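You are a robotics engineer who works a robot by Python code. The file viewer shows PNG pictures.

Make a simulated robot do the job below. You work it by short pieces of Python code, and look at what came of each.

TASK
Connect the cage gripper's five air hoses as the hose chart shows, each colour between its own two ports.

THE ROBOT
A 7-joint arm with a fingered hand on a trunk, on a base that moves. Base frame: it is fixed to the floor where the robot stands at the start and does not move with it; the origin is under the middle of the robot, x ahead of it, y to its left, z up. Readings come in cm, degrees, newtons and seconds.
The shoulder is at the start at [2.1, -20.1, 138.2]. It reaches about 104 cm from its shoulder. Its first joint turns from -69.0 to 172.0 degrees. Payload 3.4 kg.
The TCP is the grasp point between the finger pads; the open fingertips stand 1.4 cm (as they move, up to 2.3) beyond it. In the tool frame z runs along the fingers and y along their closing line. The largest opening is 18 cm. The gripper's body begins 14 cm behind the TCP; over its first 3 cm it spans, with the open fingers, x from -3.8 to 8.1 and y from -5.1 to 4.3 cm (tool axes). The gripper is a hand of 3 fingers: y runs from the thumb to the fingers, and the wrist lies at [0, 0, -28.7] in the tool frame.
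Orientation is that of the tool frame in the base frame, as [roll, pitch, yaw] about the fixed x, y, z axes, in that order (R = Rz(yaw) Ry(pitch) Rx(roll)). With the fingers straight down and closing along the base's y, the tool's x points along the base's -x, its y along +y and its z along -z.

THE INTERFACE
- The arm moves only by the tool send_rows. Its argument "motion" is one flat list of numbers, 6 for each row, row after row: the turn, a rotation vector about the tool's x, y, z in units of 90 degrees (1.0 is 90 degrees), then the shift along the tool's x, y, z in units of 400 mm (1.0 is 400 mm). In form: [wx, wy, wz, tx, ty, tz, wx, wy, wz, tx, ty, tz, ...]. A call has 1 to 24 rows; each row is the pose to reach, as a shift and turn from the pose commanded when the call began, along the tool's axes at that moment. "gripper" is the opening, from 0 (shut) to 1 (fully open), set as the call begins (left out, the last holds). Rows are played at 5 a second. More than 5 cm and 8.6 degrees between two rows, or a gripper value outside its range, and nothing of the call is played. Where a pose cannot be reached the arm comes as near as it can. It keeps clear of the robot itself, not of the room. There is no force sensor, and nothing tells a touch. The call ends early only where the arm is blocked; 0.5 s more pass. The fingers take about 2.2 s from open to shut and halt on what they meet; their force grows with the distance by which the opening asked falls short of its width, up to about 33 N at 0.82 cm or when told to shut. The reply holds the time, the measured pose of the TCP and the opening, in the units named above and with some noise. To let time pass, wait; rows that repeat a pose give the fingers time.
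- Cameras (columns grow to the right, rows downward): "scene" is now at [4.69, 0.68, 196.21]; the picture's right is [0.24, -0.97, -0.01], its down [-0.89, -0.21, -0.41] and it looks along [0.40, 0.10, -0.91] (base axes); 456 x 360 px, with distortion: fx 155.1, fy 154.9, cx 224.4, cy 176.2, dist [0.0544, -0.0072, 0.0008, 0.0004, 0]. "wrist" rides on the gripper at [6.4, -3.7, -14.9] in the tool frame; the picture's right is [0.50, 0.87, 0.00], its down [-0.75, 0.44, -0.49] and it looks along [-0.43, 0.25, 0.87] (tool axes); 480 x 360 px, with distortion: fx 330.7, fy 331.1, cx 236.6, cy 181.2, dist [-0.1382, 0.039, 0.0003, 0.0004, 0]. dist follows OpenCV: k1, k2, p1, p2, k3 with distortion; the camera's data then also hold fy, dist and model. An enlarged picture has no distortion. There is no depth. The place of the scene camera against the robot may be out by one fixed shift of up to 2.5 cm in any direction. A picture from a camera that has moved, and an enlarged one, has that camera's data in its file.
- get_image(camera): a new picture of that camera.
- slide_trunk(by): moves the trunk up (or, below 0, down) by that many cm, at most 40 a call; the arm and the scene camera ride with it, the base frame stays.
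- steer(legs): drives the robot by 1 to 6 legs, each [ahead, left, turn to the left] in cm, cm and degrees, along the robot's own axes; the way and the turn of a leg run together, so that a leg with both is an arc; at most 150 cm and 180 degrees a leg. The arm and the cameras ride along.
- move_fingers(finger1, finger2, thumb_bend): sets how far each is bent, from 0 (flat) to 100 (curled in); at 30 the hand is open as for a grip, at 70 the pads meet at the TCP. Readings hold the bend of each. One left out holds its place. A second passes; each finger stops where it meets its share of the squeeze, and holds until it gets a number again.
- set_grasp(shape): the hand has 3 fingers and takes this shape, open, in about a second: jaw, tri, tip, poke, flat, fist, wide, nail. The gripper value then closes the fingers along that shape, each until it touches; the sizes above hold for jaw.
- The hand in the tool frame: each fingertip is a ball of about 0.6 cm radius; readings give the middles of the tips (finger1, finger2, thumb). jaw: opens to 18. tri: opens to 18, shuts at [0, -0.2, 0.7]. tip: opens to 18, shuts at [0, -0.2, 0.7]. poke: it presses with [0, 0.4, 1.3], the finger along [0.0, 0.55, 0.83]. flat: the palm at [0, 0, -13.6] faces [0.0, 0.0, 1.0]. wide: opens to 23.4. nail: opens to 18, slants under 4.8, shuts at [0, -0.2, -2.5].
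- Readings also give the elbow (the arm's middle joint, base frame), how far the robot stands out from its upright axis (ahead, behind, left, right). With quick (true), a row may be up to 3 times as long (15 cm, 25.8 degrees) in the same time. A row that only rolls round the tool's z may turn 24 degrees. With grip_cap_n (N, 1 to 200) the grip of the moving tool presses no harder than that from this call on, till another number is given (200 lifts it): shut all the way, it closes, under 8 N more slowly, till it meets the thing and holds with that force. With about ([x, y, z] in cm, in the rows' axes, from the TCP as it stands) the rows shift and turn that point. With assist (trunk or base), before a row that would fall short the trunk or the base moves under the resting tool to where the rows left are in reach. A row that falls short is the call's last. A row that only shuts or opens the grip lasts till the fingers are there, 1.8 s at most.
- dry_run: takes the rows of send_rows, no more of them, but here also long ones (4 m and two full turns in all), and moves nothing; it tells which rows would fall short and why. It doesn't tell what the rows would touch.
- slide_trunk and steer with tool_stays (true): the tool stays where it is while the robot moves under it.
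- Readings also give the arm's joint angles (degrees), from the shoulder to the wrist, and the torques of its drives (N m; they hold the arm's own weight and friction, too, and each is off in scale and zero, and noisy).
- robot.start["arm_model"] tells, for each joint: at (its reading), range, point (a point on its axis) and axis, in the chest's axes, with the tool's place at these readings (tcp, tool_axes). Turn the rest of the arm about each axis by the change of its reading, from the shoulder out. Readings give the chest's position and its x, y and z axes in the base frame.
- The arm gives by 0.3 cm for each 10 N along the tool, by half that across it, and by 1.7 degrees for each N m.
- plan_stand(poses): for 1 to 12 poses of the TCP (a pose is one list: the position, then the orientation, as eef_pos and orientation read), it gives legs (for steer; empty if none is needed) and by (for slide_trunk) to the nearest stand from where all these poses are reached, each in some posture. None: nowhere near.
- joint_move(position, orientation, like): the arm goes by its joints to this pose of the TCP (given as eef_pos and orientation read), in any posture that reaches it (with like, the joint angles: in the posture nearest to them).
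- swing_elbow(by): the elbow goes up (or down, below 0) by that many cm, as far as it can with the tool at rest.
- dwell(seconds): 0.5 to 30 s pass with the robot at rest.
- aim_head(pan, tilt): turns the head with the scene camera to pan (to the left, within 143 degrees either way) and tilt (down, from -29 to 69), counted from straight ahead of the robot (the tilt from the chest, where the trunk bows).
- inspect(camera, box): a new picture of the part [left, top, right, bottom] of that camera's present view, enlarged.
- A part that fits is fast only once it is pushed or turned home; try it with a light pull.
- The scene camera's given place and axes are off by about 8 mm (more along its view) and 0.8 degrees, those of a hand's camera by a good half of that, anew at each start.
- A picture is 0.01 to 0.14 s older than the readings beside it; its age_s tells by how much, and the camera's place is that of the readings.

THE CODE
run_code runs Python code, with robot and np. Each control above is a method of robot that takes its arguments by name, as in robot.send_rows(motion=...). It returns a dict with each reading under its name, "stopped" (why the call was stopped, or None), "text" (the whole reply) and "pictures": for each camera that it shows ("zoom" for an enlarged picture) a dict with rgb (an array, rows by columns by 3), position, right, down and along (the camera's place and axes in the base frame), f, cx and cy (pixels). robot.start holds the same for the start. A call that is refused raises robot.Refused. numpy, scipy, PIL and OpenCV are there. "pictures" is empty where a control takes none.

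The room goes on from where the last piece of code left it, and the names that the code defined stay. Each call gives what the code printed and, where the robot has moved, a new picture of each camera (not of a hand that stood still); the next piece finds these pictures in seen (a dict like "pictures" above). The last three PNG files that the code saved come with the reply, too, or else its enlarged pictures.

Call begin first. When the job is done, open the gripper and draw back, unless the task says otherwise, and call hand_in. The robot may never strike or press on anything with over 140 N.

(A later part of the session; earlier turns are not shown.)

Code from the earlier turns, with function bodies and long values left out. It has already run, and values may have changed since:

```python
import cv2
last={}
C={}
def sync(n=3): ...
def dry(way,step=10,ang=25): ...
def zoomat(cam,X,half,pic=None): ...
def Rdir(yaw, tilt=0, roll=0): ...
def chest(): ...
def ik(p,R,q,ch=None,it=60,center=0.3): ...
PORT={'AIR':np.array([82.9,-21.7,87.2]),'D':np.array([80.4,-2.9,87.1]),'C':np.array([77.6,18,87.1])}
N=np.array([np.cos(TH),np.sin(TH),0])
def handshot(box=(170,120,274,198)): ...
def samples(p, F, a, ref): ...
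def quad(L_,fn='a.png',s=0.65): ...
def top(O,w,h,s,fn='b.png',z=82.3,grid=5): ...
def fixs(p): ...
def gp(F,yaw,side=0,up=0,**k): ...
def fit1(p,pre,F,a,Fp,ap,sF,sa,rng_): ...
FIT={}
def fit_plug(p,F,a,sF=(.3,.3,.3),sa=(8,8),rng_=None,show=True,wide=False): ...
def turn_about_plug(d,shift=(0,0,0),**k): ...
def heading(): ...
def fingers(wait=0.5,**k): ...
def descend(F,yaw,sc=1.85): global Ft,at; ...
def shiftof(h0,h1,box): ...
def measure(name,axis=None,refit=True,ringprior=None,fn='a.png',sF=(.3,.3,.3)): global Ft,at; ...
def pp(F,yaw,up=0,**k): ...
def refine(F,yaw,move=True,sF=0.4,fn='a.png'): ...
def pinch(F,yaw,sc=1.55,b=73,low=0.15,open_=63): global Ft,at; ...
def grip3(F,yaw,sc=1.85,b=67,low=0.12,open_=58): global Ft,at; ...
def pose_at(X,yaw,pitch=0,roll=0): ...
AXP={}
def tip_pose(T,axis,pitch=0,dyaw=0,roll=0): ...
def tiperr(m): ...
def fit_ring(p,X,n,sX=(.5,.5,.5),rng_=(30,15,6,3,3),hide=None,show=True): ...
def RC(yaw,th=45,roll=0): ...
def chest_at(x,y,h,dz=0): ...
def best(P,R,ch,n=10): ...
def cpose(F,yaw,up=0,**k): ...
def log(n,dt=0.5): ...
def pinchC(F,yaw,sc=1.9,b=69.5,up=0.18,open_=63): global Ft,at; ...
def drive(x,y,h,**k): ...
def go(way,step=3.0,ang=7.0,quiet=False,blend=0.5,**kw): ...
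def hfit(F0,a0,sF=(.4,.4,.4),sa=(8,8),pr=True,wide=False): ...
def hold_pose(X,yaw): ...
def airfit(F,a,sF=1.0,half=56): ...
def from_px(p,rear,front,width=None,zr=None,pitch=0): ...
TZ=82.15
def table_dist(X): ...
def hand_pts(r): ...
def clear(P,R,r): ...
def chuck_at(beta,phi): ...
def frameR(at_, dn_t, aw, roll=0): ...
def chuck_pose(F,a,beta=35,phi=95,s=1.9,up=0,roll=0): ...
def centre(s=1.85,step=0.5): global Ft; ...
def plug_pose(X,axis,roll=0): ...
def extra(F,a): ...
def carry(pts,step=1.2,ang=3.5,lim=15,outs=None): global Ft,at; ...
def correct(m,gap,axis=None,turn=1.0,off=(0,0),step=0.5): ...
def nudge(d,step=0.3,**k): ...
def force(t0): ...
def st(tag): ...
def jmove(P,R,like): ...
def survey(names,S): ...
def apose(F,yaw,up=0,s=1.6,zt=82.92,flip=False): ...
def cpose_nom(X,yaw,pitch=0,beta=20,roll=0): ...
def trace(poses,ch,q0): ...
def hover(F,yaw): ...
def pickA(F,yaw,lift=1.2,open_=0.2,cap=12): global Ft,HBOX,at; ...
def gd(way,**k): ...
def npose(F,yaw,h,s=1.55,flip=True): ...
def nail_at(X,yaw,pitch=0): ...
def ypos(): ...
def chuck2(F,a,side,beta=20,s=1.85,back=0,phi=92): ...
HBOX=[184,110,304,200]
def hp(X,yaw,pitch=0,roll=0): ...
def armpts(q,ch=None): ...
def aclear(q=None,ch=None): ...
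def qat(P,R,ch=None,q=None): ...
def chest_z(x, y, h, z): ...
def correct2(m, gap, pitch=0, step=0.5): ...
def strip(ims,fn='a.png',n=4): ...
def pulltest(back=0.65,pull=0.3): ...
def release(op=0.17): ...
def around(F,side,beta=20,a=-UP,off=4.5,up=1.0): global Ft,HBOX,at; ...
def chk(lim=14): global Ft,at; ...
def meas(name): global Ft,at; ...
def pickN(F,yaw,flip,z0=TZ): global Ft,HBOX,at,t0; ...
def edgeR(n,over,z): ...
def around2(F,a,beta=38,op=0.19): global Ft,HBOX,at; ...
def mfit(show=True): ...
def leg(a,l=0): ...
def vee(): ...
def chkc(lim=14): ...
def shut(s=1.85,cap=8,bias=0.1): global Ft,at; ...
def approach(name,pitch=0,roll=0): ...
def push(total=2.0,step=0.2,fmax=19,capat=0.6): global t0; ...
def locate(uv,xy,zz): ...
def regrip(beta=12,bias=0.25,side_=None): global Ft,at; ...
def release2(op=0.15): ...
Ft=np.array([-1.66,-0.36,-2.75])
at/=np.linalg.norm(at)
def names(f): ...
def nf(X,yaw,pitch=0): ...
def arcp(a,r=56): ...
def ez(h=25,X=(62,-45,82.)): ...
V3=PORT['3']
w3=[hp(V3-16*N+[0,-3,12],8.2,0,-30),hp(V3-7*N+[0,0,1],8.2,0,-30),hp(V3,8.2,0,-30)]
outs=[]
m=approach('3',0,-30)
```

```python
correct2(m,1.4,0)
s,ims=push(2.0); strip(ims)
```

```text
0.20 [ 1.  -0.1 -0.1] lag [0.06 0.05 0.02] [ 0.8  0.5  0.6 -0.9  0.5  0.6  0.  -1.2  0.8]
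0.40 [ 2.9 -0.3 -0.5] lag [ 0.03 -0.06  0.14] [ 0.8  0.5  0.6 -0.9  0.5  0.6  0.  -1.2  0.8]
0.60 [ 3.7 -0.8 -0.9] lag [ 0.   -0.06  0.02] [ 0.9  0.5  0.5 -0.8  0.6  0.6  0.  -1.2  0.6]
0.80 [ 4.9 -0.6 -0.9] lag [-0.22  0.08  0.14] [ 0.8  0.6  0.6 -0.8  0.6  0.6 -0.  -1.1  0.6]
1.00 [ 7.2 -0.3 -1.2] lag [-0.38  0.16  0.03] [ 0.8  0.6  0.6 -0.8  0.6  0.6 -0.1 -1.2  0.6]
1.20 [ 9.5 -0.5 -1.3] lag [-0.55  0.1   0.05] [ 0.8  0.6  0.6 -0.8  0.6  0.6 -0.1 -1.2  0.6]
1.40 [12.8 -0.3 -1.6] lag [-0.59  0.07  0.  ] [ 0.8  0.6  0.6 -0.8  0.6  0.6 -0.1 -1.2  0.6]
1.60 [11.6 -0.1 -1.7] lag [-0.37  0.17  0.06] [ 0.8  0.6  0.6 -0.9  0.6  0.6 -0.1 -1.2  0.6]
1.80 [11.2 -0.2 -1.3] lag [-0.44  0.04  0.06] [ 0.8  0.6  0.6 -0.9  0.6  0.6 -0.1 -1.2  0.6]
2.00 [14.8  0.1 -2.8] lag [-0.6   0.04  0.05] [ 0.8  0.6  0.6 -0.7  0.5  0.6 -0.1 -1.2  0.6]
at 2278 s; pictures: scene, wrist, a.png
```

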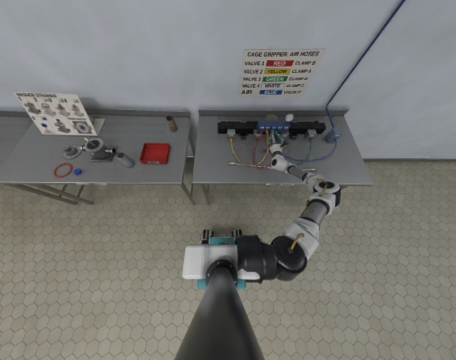

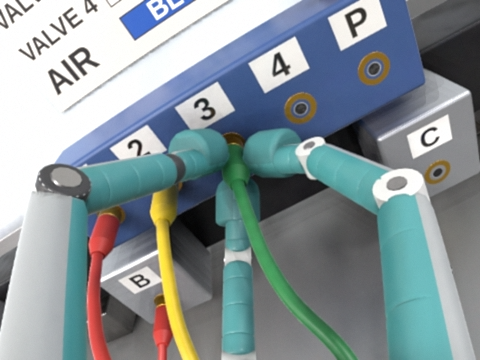

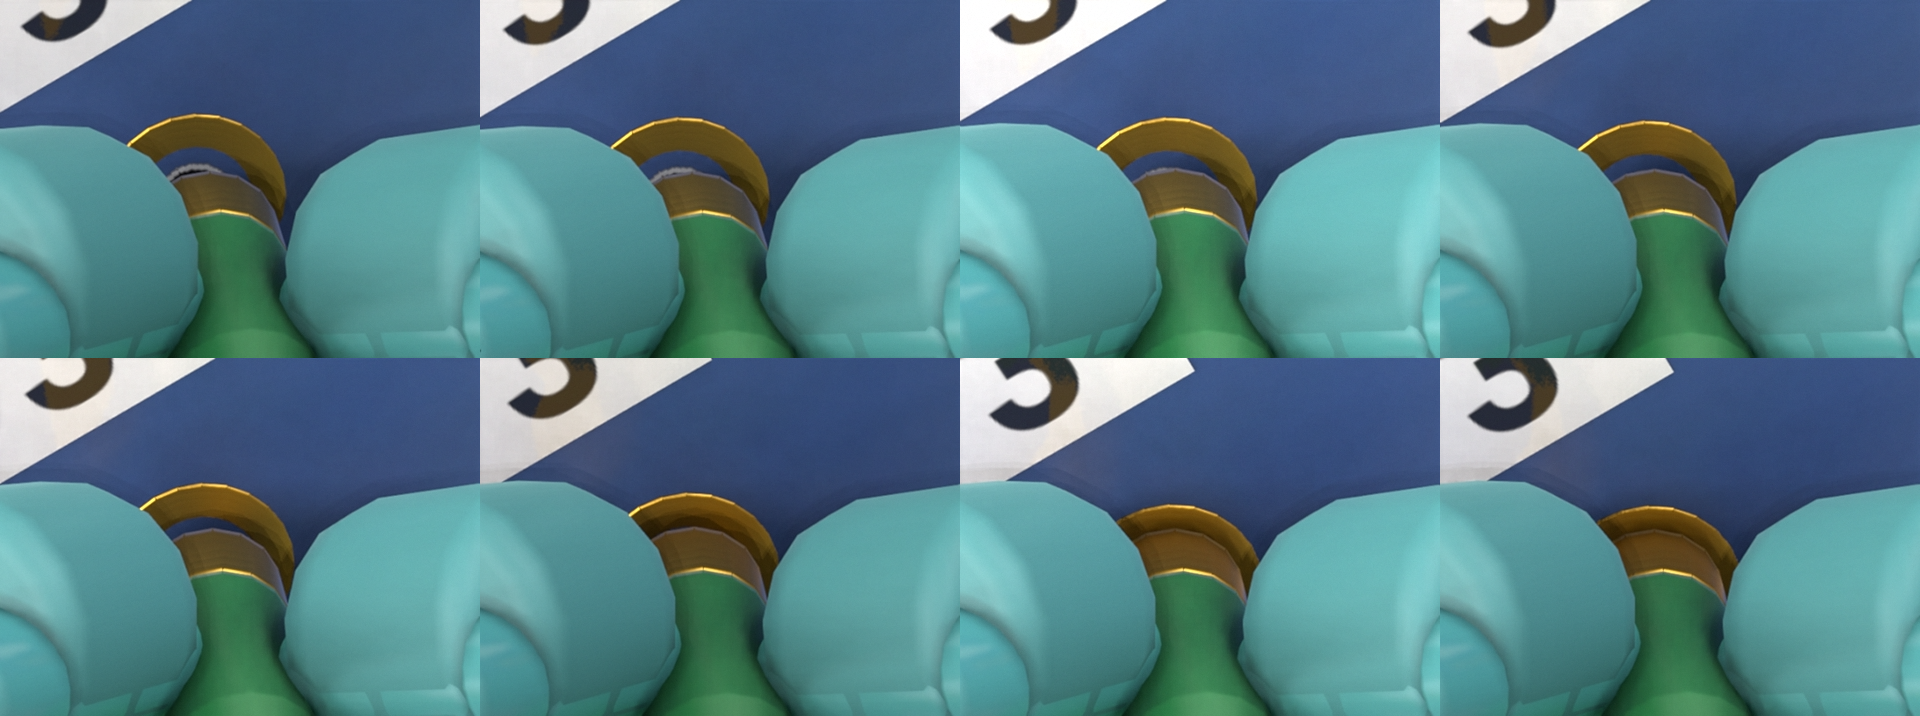

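```python
nudge([0.15,0,0]); robot.dwell(seconds=0.5); i0=handshot(HBOX)['rgb']
x=pulltest(0.75,0.35); strip([i0]+x)
```

```text
neutral [ 4.32 -0.04 -1.54] lag [-0.21  0.19  0.1 ] [[0.76, 0.55, 0.59], [-0.73, 0.46, 0.59], [-0.07, -1.22, 0.59]]
pull [-4.01  0.78 -1.05] lag [ 0.13 -0.02 -0.04] [[0.91, 0.42, 0.76], [-0.73, 0.46, 0.59], [-0.07, -1.21, 0.79]]
neutral [ 4.43  1.31 -3.35] lag [-0.18 -0.04 -0.06] [[0.76, 0.49, 0.69], [-0.81, 0.5, 0.58], [-0.07, -1.21, 0.79]]
at 2283 s; pictures: scene, wrist, a.png
```

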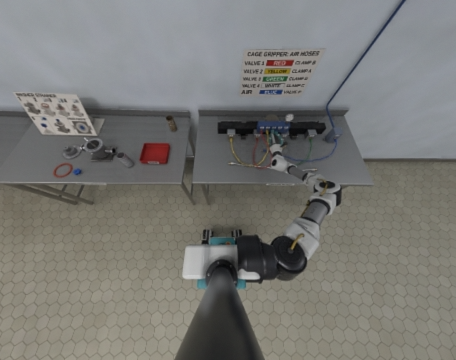

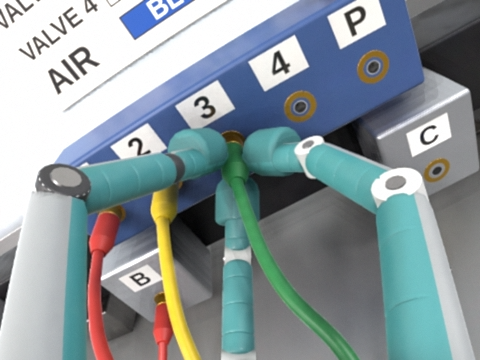

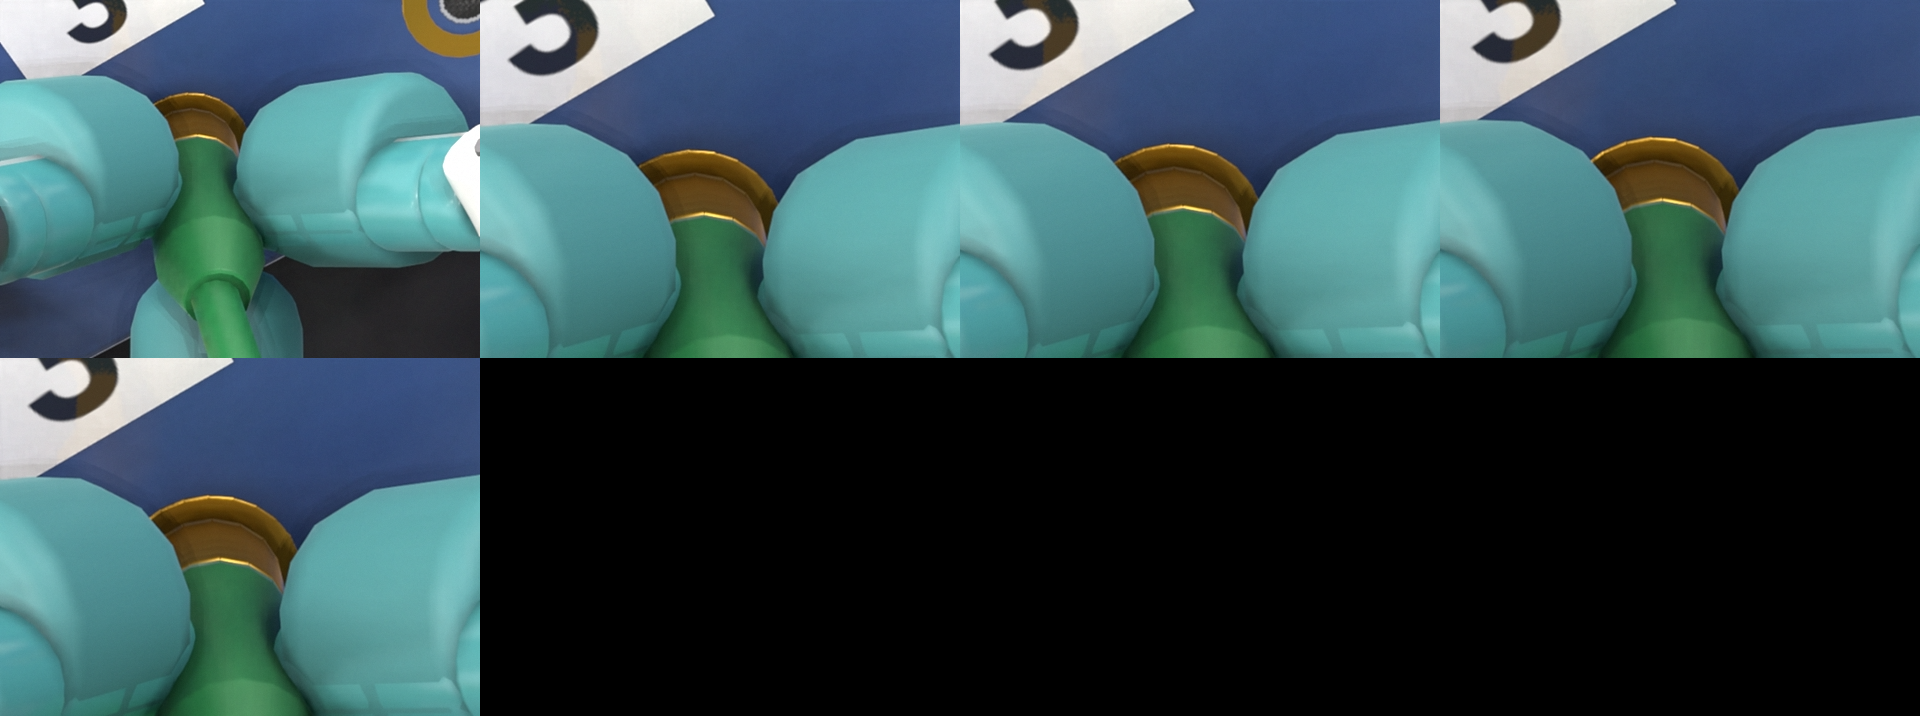

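```python
x=release2()
gd([(C['p']+np.array([-8,-3,6.]),C['R'])],step=2)
w=[cpose_nom([50,36,110],330,-40,10),(np.array([42,44,104.]),Rdir(380,0))]
print(dry(w)); gd(w,step=2.5,ang=6)
top([58,20],110,70,9)
```

```text
at [57.17, 23.85, 112.79] err [ 0.    0.05 -0.06] [-0.01  0.07 -0.02] w 2.78 q [84.6, 79.7, -114.2, 114.5, -34.5, -43.7, -88.2]
every row is in reach
fingertips at the last pose, as now bent (base frame): [[40.1, 44.4, 103.2], [43.3, 45.5, 103.2], [42.7, 42.1, 103.2]]
at [42.08, 44.12, 104.08] err [0.08 0.12 0.08] [ 0.09  0.03 -0.2 ] w 2.78 q [89.6, 43.9, -83.7, 110.5, 90.8, -95.5, -34.9]
at 2299 s; pictures: scene, wrist, b.png
```

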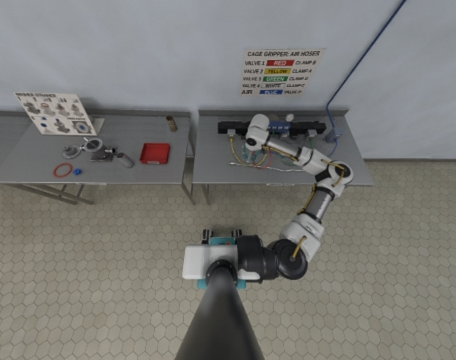

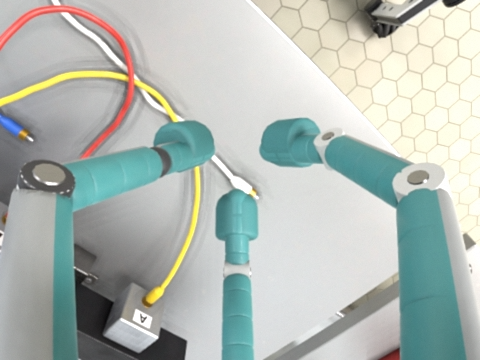

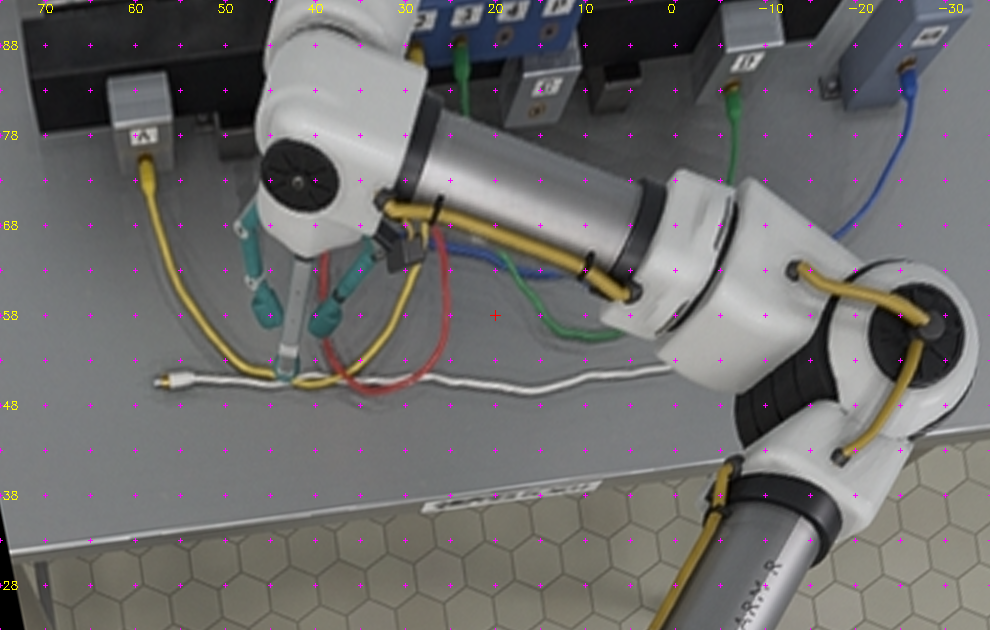

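```python
gd([(np.array([42,34,108.]),Rdir(340,0))],step=2.5,ang=6)
drive(-6,8,8)
r=robot.set_grasp(shape='nail'); last.update(r)
r=robot.send_rows(motion=[0]*6,gripper=0.2); last.update(r)
print(C['p'],last['joint angles'])
F=np.array([54.3,-7.6,82.7]); yaw=-80
P,R=npose(F,yaw,TZ+7,flip=False); print(P,R)
print(trace([(C['p'],C['R']),(P+[0,0,12],R),(P,R),(P-[0,0,7],R)],chest(),last['joint angles']))
top([58,10],110,70,9)
```

```text
at [41.82, 33.87, 107.99] err [-0.18 -0.13 -0.01] [ 0.12 -0.26 -0.2 ] w 2.78 q [95.4, 55.8, -83.2, 112.6, 95.9, -98.7, -4.4]
base [-6.44, 8.46, 7.5] None tcp [50.99, -10.73, 107.92]
[ 51.05 -10.89 107.78] [95.3, 55.8, -83.2, 112.6, 95.9, -98.7, -4.5]
[54.57 -5.98 86.65] [[-0.17  0.98  0.  ]
 [ 0.98  0.17  0.  ]
 [ 0.    0.   -1.  ]]
(22, [[103, 57, -94, 112, 98, -93, -7], [93, 48, -95, 105, 90, -86, 54], [77, 46, -92, 101, 78, -80, 53], [68, 44, -89, 95, 72, -77, 51]])
at 2309 s; pictures: scene, wrist, b.png
```

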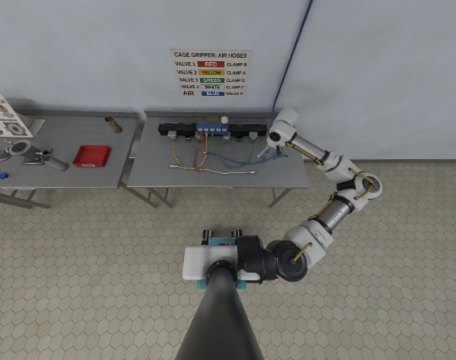

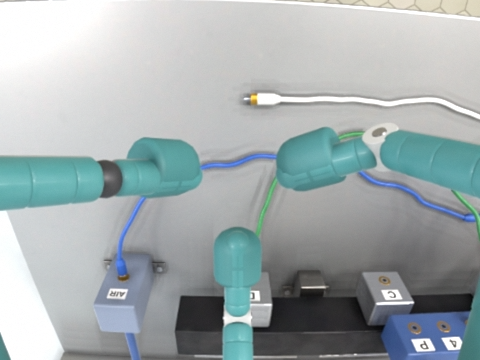

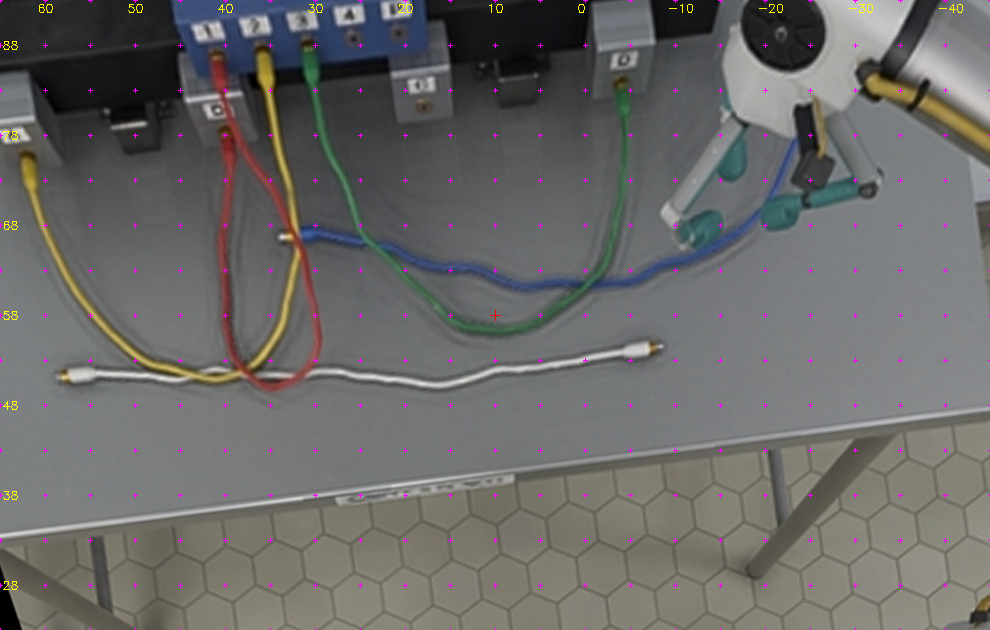

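```python
gd([(P+[0,0,12],R),(P,R)],step=2,ang=6)
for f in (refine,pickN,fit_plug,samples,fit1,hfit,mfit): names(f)
AXP.clear()
F,yaw=refine(F,yaw,move=False); print(F,yaw,FIT)
```

```text
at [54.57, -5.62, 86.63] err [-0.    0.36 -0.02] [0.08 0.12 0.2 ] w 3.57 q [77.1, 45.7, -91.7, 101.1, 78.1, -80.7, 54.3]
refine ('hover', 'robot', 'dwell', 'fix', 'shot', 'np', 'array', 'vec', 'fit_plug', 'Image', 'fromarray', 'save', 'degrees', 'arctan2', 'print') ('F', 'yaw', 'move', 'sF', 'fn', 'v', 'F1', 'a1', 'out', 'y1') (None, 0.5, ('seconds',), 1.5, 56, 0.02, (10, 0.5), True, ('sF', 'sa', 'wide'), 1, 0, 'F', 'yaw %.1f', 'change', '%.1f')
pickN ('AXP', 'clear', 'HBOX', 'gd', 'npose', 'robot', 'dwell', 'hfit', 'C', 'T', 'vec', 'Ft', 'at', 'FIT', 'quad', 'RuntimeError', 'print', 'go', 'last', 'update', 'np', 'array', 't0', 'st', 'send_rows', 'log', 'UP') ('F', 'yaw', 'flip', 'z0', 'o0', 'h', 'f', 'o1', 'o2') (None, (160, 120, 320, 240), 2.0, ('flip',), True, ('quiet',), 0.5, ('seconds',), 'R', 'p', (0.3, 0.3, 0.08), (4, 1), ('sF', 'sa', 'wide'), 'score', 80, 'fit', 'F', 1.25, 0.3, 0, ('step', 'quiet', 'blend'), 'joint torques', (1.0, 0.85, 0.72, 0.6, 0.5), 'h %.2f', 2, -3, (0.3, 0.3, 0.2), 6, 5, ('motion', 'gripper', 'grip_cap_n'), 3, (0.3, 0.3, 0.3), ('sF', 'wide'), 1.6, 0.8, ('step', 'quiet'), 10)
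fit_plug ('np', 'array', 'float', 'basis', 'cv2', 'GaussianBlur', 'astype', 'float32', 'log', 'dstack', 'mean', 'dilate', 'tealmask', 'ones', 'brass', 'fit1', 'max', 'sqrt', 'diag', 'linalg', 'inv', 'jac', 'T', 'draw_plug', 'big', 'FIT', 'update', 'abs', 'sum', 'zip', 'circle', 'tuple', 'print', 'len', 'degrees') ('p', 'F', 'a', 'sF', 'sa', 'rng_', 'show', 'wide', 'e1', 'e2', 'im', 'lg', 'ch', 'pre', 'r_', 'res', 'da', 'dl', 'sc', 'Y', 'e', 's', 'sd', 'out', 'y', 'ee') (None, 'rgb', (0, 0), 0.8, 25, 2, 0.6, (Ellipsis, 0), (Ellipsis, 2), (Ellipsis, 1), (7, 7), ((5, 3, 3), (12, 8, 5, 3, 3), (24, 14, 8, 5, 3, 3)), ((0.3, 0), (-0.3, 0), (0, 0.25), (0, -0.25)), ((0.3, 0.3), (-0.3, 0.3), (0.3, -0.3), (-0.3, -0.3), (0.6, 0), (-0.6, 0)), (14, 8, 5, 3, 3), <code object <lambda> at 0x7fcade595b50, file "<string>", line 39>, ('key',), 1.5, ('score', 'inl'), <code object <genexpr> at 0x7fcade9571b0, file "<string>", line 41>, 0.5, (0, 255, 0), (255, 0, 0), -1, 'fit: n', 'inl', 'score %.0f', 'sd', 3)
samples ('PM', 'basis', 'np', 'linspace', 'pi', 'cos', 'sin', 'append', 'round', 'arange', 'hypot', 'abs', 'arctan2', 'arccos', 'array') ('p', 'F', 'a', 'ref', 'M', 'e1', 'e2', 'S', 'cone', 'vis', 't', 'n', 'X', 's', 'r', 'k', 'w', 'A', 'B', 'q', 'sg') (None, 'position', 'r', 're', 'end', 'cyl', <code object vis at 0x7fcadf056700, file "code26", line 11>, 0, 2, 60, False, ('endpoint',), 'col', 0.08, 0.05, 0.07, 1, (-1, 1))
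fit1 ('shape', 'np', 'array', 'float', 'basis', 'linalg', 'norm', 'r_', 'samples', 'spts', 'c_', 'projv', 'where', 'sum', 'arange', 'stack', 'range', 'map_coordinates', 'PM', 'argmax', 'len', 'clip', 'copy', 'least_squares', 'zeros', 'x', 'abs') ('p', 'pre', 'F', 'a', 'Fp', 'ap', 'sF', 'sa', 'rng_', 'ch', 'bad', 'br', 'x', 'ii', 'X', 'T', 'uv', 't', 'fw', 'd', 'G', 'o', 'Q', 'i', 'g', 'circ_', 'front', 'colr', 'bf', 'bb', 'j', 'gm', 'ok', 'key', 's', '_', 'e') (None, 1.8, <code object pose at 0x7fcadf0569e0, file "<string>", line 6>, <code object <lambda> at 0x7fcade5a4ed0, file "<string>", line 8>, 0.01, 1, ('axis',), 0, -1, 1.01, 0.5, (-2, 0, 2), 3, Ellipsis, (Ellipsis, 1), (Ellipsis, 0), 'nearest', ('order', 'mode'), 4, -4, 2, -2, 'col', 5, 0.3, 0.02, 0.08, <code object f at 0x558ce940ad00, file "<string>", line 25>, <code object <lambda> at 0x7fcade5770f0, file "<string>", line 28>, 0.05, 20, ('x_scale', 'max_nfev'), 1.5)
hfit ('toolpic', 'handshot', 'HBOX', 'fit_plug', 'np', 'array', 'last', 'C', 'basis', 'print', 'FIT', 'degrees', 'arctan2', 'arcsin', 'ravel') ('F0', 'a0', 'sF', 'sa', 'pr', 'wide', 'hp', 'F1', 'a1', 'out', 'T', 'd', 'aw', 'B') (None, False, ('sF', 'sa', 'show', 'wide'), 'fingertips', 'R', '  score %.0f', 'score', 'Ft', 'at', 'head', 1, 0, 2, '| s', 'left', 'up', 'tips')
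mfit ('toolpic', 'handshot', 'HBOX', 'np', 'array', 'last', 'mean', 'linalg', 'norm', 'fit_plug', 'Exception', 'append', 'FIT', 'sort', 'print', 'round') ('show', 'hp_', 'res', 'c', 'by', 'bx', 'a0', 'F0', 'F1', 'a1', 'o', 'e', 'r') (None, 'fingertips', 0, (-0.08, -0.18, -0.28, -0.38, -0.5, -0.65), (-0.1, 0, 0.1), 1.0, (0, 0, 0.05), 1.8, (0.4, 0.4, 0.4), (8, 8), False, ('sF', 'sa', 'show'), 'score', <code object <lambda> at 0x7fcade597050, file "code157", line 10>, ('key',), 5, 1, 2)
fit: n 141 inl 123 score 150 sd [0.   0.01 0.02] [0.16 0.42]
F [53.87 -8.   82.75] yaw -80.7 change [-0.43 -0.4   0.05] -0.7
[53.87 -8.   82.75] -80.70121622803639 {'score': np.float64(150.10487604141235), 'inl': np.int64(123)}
at 2313 s; pictures: scene, wrist, a.png
```

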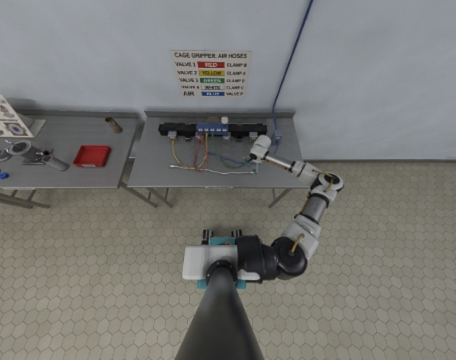

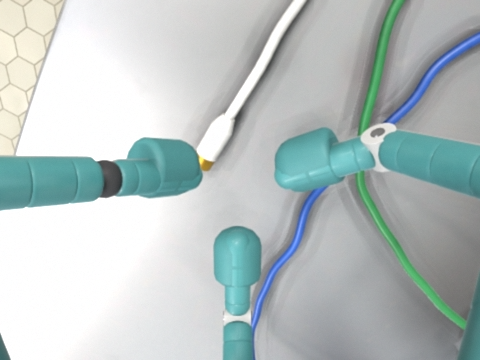

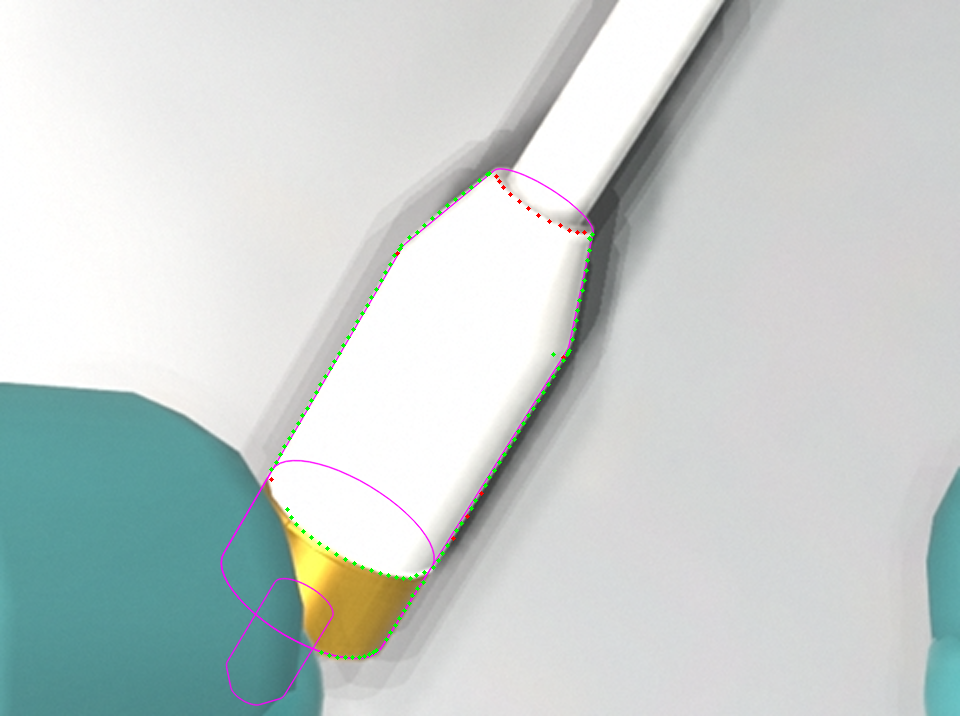

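```python
x=pickN(F,yaw,False,z0=82.0); print(Ft,at,last['grip_width'])
```

```text
score 184 Ft [-1.81 -0.65 -1.18] at [-1.    0.01  0.02] head [-80.01  -1.24] | s [ 3.95 -0.36  1.83] left [ 1.91  1.86 -1.78] up [1.27 1.36 1.31] tips [ 2.14  1.21 -2.53 -2.17  1.21 -2.53 -0.03 -2.46 -2.53]
F [53.83 -8.2  82.83]
h 1.00 [-0.23  0.41  0.69] lag [-0.02  0.27  0.06] [[2.14, 1.21, -2.53], [-2.17, 1.21, -2.53], [-0.03, -2.46, -2.53]]
h 0.85 [-0.58  0.06  1.34] lag [0.04 0.11 0.11] [[2.14, 1.21, -2.53], [-2.17, 1.21, -2.53], [-0.03, -2.46, -2.53]]
h 0.72 [ 0.07  0.39 -0.47] lag [0.13 0.08 0.13] [[2.14, 1.21, -2.53], [-2.17, 1.21, -2.53], [-0.03, -2.46, -2.53]]
h 0.60 [-0.2   0.57 -2.02] lag [0.05 0.08 0.23] [[2.14, 1.21, -2.53], [-2.17, 1.21, -2.53], [-0.03, -2.46, -2.53]]
h 0.50 [ 0.44  0.63 -3.27] lag [0.03 0.08 0.34] [[2.14, 1.21, -2.53], [-2.17, 1.21, -2.53], [-0.03, -2.46, -2.53]]
  score 178 Ft [-1.75 -0.58 -2.39] at [-1.   -0.    0.02] head [-80.88  -1.26] | s [ 3.9  -0.41  1.72] left [ 1.78  1.79 -1.89] up [0.05 0.15 0.1 ] tips [ 2.14  1.21 -2.53 -2.17  1.21 -2.53 -0.03 -2.46 -2.53]
   t 2323.4 [72.0, 73.0, 48.0] [[1.27, 0.84, -2.5], [-1.02, 0.54, -2.63], [-0.08, -1.48, -2.57]]
   t 2323.9 [72.0, 73.0, 48.0] [[1.19, 0.69, -2.56], [-1.02, 0.54, -2.63], [-0.08, -1.48, -2.57]]
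   t 2324.4 [72.0, 73.0, 48.0] [[1.19, 0.69, -2.56], [-0.97, 0.57, -2.49], [-0.08, -1.48, -2.57]]
  score 129 Ft [-1.64 -0.4  -2.82] at [-1.    0.01  0.01] head [-80.29  -0.54] | s [2.82 0.66 1.57] left [ 1.11  0.97 -1.07] up [-0.29 -0.34 -0.27] tips [ 1.19  0.69 -2.56 -0.97  0.57 -2.49 -0.08 -1.48 -2.57]
   t 2326.8 [72.0, 73.0, 48.0] [[1.22, 0.74, -2.44], [-1.03, 0.51, -2.51], [0.05, -1.31, -2.6]]
  score 118 Ft [-1.67 -0.33 -2.78] at [-1.    0.01  0.01] head [-80.01  -0.48] | s [2.88 0.63 1.74] left [ 1.11  0.85 -0.96] up [-0.36 -0.27 -0.19] tips [ 1.22  0.74 -2.44 -1.03  0.51 -2.51  0.05 -1.31 -2.6 ]
[-1.67 -0.33 -2.78] [-1.    0.01  0.01] 1.56
at 2327 s; pictures: scene, wrist, a.png
```

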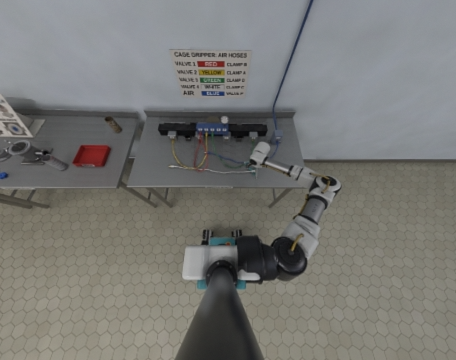

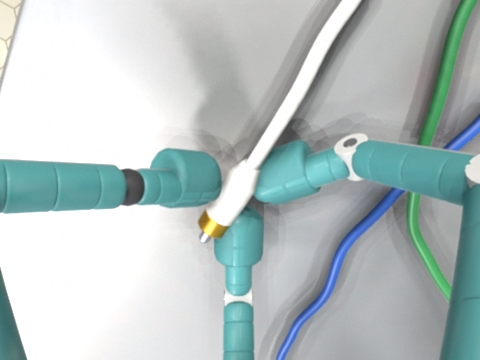

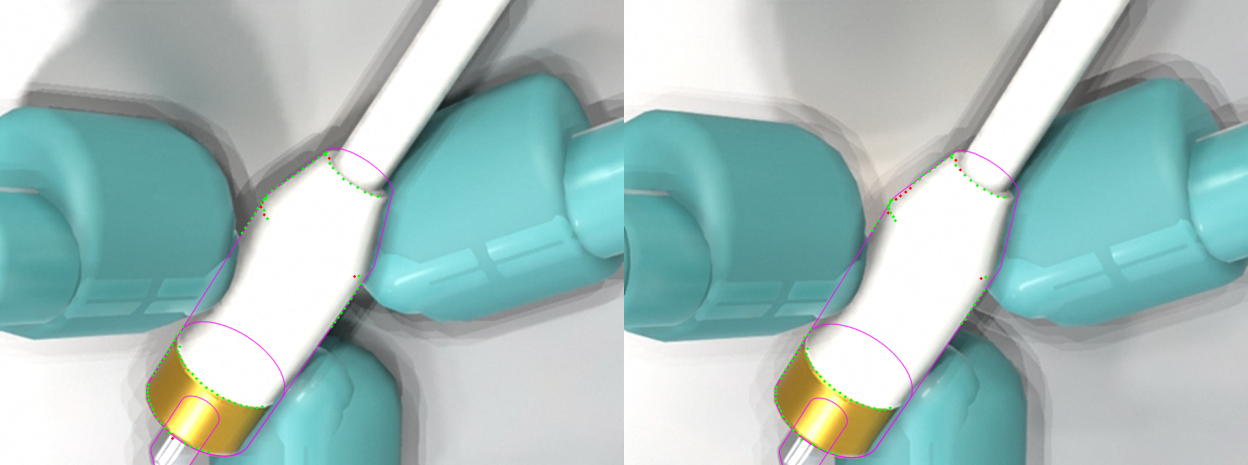

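```python
outs=[]; ims=[]
def lz(X=(52,38,83.),h=30): ims.append(zoomat('scene',np.array(X),h)['rgb'])
gd([nf([53.5,-10,85],-84,0),nf([53,-17,85],-86,0)],step=0.9,ang=3); lz()
gd([nf([53,-23,85],-86,0)],step=0.9,ang=3); lz(); chk()
quad(ims,s=1.3)
```

```text
at [53.21, -15.25, 82.12] err [-0.    0.06 -0.1 ] [-0.21  0.09 -0.2 ] w 1.59 q [74.0, 55.6, -94.3, 102.2, 76.0, -74.7, 52.9]
at [53.19, -21.32, 82.28] err [-0.02 -0.01  0.06] [-0.21  0.09 -0.1 ] w 1.59 q [74.3, 60.8, -94.5, 100.6, 77.6, -73.2, 45.9]
  score 113 Ft [-1.69 -0.31 -2.74] at [-1.    0.02  0.03] head [-84.9   -1.56] | s [2.88 0.64 1.76] left [ 1.1   0.83 -0.97] up [-0.39 -0.25 -0.19] tips [ 1.22  0.74 -2.44 -1.03  0.51 -2.51  0.05 -1.31 -2.6 ]
at 2332 s; pictures: scene, wrist, a.png
```

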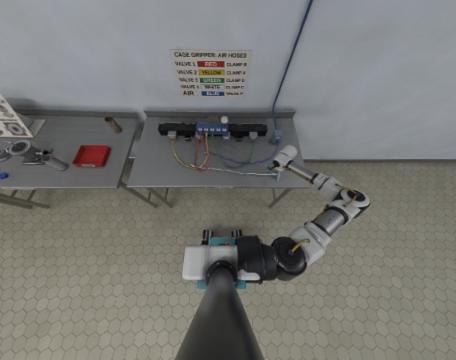

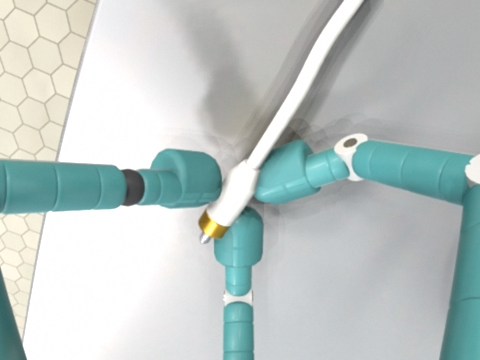

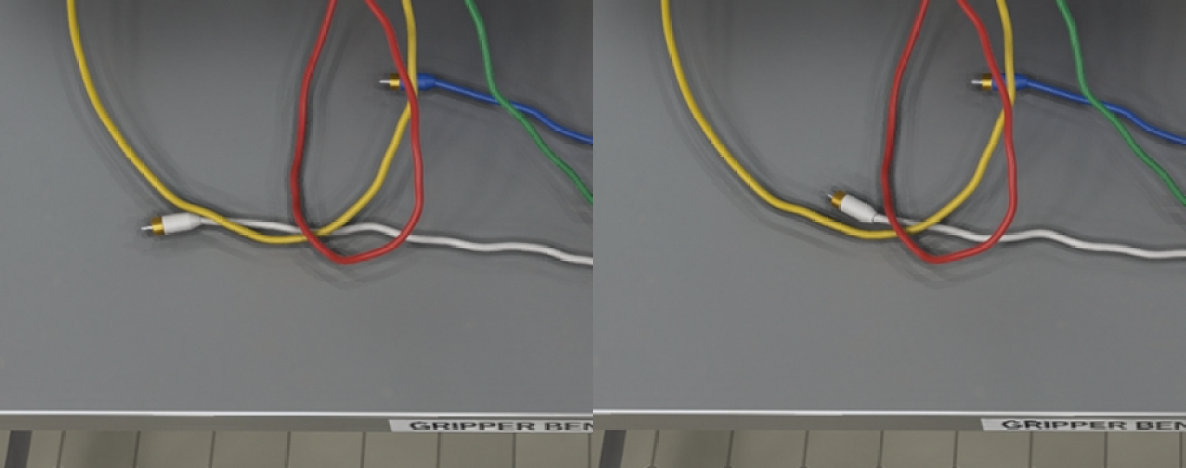

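```python
ims=[]
for y in (-28,-32,-36,-40):
    gd([nf([53+(-23-y)*0.12,y,85],-84,0)],step=0.7,ang=3,quiet=True); lz((54,32,83.)); chk()
quad(ims,s=1.3)
```

```text
score 108 Ft [-1.7  -0.3  -2.72] at [-1.    0.03  0.04] head [-82.51  -2.34] | s [2.88 0.64 1.77] left [ 1.11  0.83 -0.97] up [-0.4  -0.23 -0.19] tips [ 1.22  0.74 -2.44 -1.03  0.51 -2.51  0.05 -1.31 -2.6 ]
  score 119 Ft [-1.67 -0.32 -2.8 ] at [-1.    0.01  0.  ] head [-83.26  -0.05] | s [2.88 0.63 1.74] left [ 1.1   0.84 -0.97] up [-0.37 -0.29 -0.21] tips [ 1.22  0.74 -2.44 -1.03  0.51 -2.51  0.05 -1.31 -2.6 ]
  score 115 Ft [-1.69 -0.36 -2.8 ] at [-1.  0.  0.] head [-83.9   -0.22] | s [2.9  0.65 1.74] left [ 1.11  0.88 -0.94] up [-0.37 -0.29 -0.21] tips [ 1.22  0.74 -2.44 -1.03  0.51 -2.51  0.05 -1.31 -2.6 ]
  score 115 Ft [-1.69 -0.37 -2.8 ] at [-1.  0.  0.] head [-83.74  -0.16] | s [2.91 0.66 1.74] left [ 1.11  0.88 -0.94] up [-0.37 -0.29 -0.2 ] tips [ 1.22  0.74 -2.44 -1.03  0.51 -2.51  0.05 -1.31 -2.6 ]
at 2342 s; pictures: scene, wrist, a.png
```

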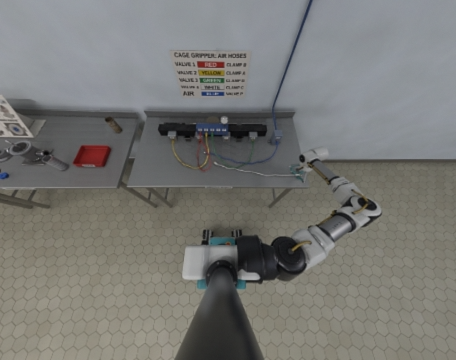

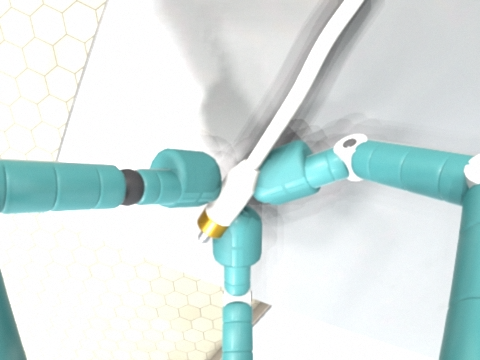

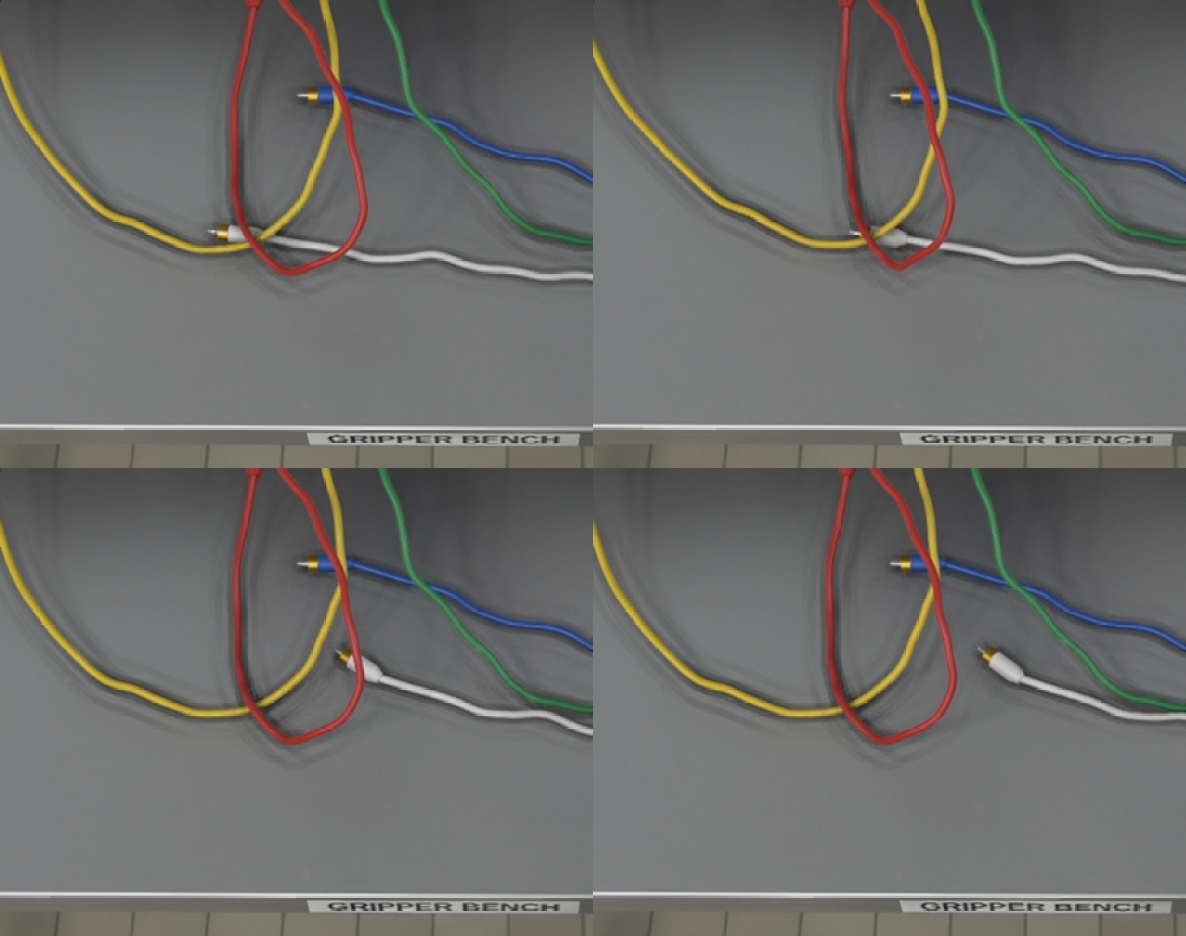

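```python
way=[nf([54,-41,94],-80,12),nf([53,-40,108],-60,28),nf([53,-37,122],-25,42),nf([54,-35,132],10,55)]
print(trace([(C['p'],C['R'])]+way,chest(),last['joint angles'])); print(dry(way)); print(last['robot x, y, heading'],last['chest position'])
```

```text
(14, [[66, 66, -82, 81, 82, -73, 17], [72, 71, -83, 96, 72, -84, 24], [82, 78, -84, 115, 60, -96, 14], [83, 90, -70, 130, 58, -86, -18], [83, 101, -59, 126, 81, -58, -61]])
every row is in reach
fingertips at the last pose, as now bent (base frame): [[52.3, -34.3, 129.5], [53.6, -34.2, 131.3], [53.3, -36.3, 130.5]]
[-6.06, 8.44, 7.7] [-5.35, 7.59, 129.18]
at 2342 s; pictures: scene, wrist
```

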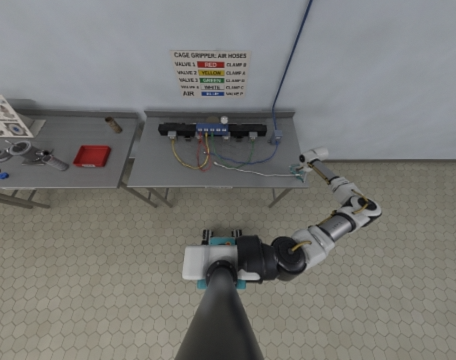

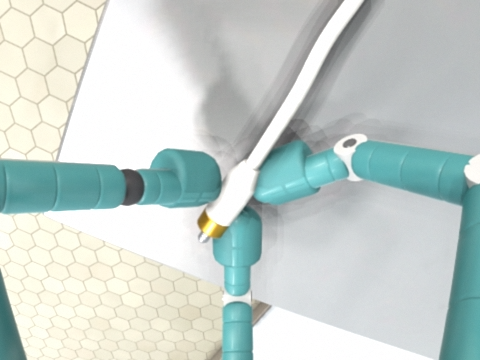

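```python
outs=[]
way=[nf([55,-41,94],-80,12),nf([56,-40,108],-65,28),nf([57,-38,122],-35,44),nf([58,-36,133],0,56)]
gd(way[:2],step=1.3,ang=3.5); chk()
gd(way[2:],step=1.3,ang=3.5); chk()
r=robot.slide_trunk(by=10); last.update(r); sync(); print(r['stopped'],C['p']+C['R']@Ft); chk()
p=zoomat('scene',np.array([55,-25,86.]),30)
quad(outs[-3:]+[cv2.resize(p['rgb'],(960,720))])
```

```text
at [56.19, -39.77, 104.73] err [-0.07 -0.09 -0.  ] [ 0.18  0.08 -0.2 ] w 1.6 q [92.8, 72.8, -93.8, 108.4, 63.0, -96.7, 17.3]
  score 125 Ft [-1.81 -0.32 -2.65] at [-1.  0. -0.] head [-64.83  27.91] | s [3.02 0.77 1.86] left [ 1.07  0.83 -0.98] up [-0.21 -0.14 -0.05] tips [ 1.22  0.74 -2.44 -1.03  0.51 -2.51  0.05 -1.31 -2.6 ]
at [59.39, -35.6, 130.01] err [ 0.01  0.03 -0.02] [0.17 0.   0.25] w 1.62 q [102.7, 92.1, -77.7, 122.7, 67.0, -66.6, -48.5]
  score 124 Ft [-1.73 -0.3  -2.81] at [-1.    0.01 -0.  ] head [ 1.19 56.26] | s [2.84 0.69 1.79] left [ 1.02  0.82 -0.99] up [-0.3  -0.31 -0.19] tips [ 1.12  0.69 -2.51 -1.03  0.51 -2.51  0.05 -1.31 -2.6 ]
None [ 57.98 -36.12 143.01]
  score 131 Ft [-1.71 -0.37 -2.82] at [-1.   -0.    0.01] head [-0.06 55.58] | s [2.83 0.75 1.76] left [ 1.06  0.96 -0.94] up [-0.33 -0.36 -0.24] tips [ 1.12  0.69 -2.51 -0.96  0.59 -2.46  0.05 -1.31 -2.6 ]
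at 2357 s; pictures: scene, wrist, a.png
```

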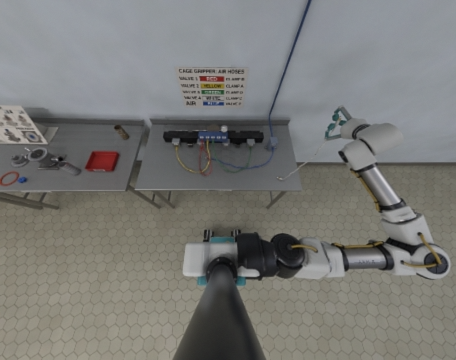

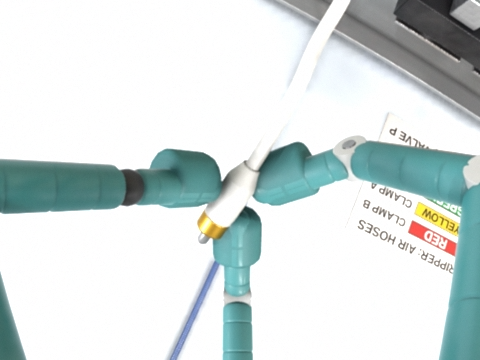

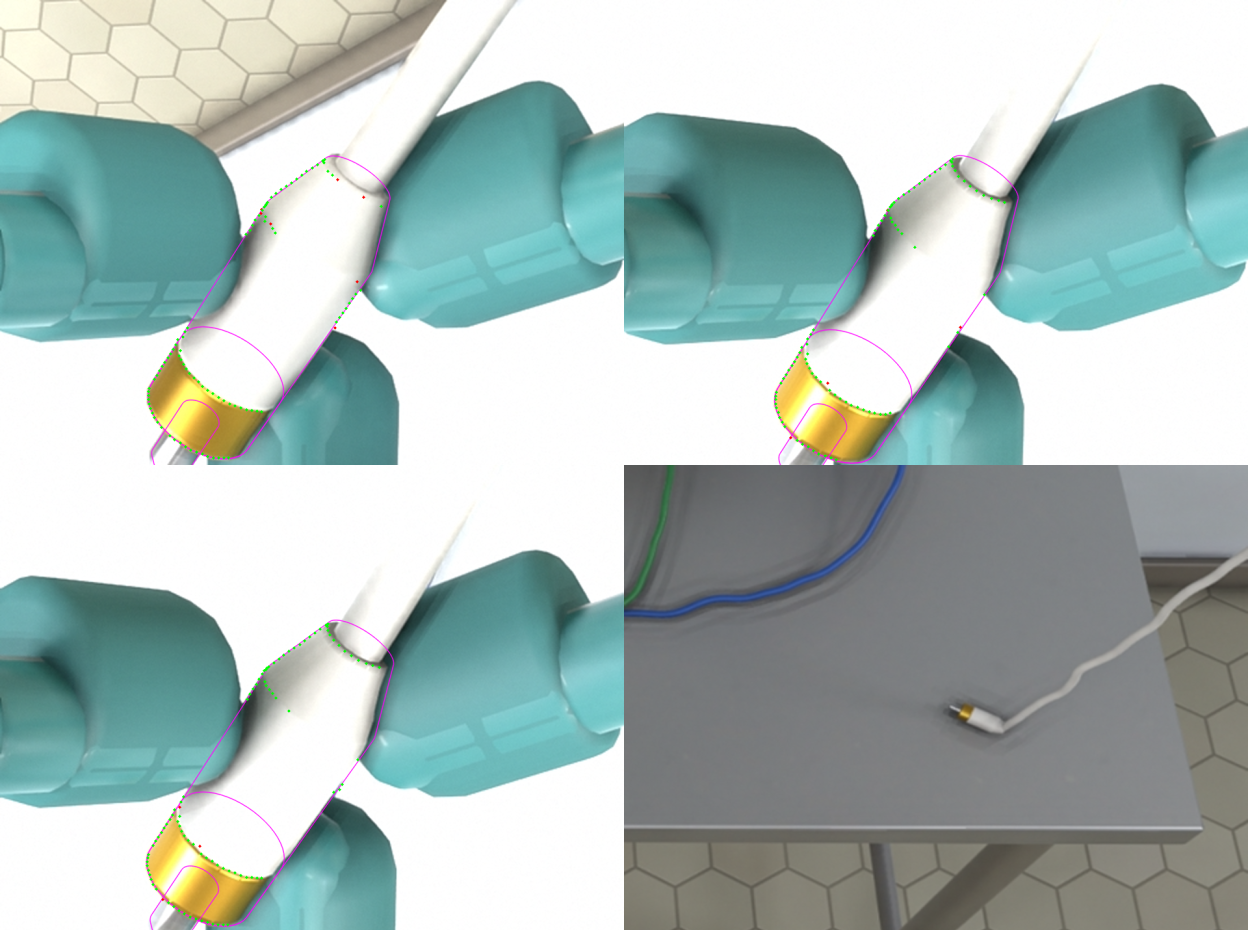

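```python
E=edgeR(11,0,82); print(E)
way=[nf([58,-37,153],10,58),nf([62,-50,153],20,60),nf([62,-50,139],20,60),nf(arcp(80)+[2.5,0,0],35,58),nf(arcp(60)+[1,0,0],55,48),nf(arcp(40),75,35),nf(arcp(20,56.5),90,18),nf(arcp(6,56.5),96,4)]
print(trace([(C['p'],C['R'])]+way,chest(),last['joint angles']))
outs=[];ims=[]
gd([way[0]],step=1.2,ang=3.5); gd([way[1]],step=1.0,ang=3); robot.dwell(seconds=2.5); chk(); ez(30,(58,-47,86.))
quad(ims,s=1.3)
```

```text
[ 58.59 -44.83  82.  ]
(23, [[68, 93, -46, 121, 67, -63, -48], [78, 85, -38, 109, 81, -75, -69], [87, 78, -39, 75, 93, -79, -106], [65, 92, -46, 86, 109, -52, -111], [68, 93, -50, 102, 113, -52, -111], [64, 83, -48, 115, 108, -60, -107], [63, 64, -56, 117, 94, -70, -109], [66, 44, -79, 107, 79, -72, -112], [63, 29, -91, 91, 67, -73, -113]])
at [59.31, -36.21, 150.12] err [-0.09  0.17  0.07] [-0.07 -0.22 -0.17] w 1.59 q [78.3, 84.4, -36.5, 110.4, 80.6, -76.0, -67.4]
at [63.48, -48.96, 150.22] err [0.11 0.15 0.11] [ 0.17 -0.04  0.16] w 1.6 q [82.4, 76.1, -30.2, 76.7, 89.4, -81.9, -104.2]
  score 109 Ft [-1.87 -0.28 -2.66] at [-1.    0.03 -0.01] head [23.31 60.85] | s [2.96 0.9  1.95] left [ 1.05  0.91 -0.97] up [-0.16 -0.07  0.02] tips [ 1.12  0.69 -2.51 -0.95  0.6  -2.62  0.05 -1.31 -2.6 ]
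at 2367 s; pictures: scene, wrist, a.png
```

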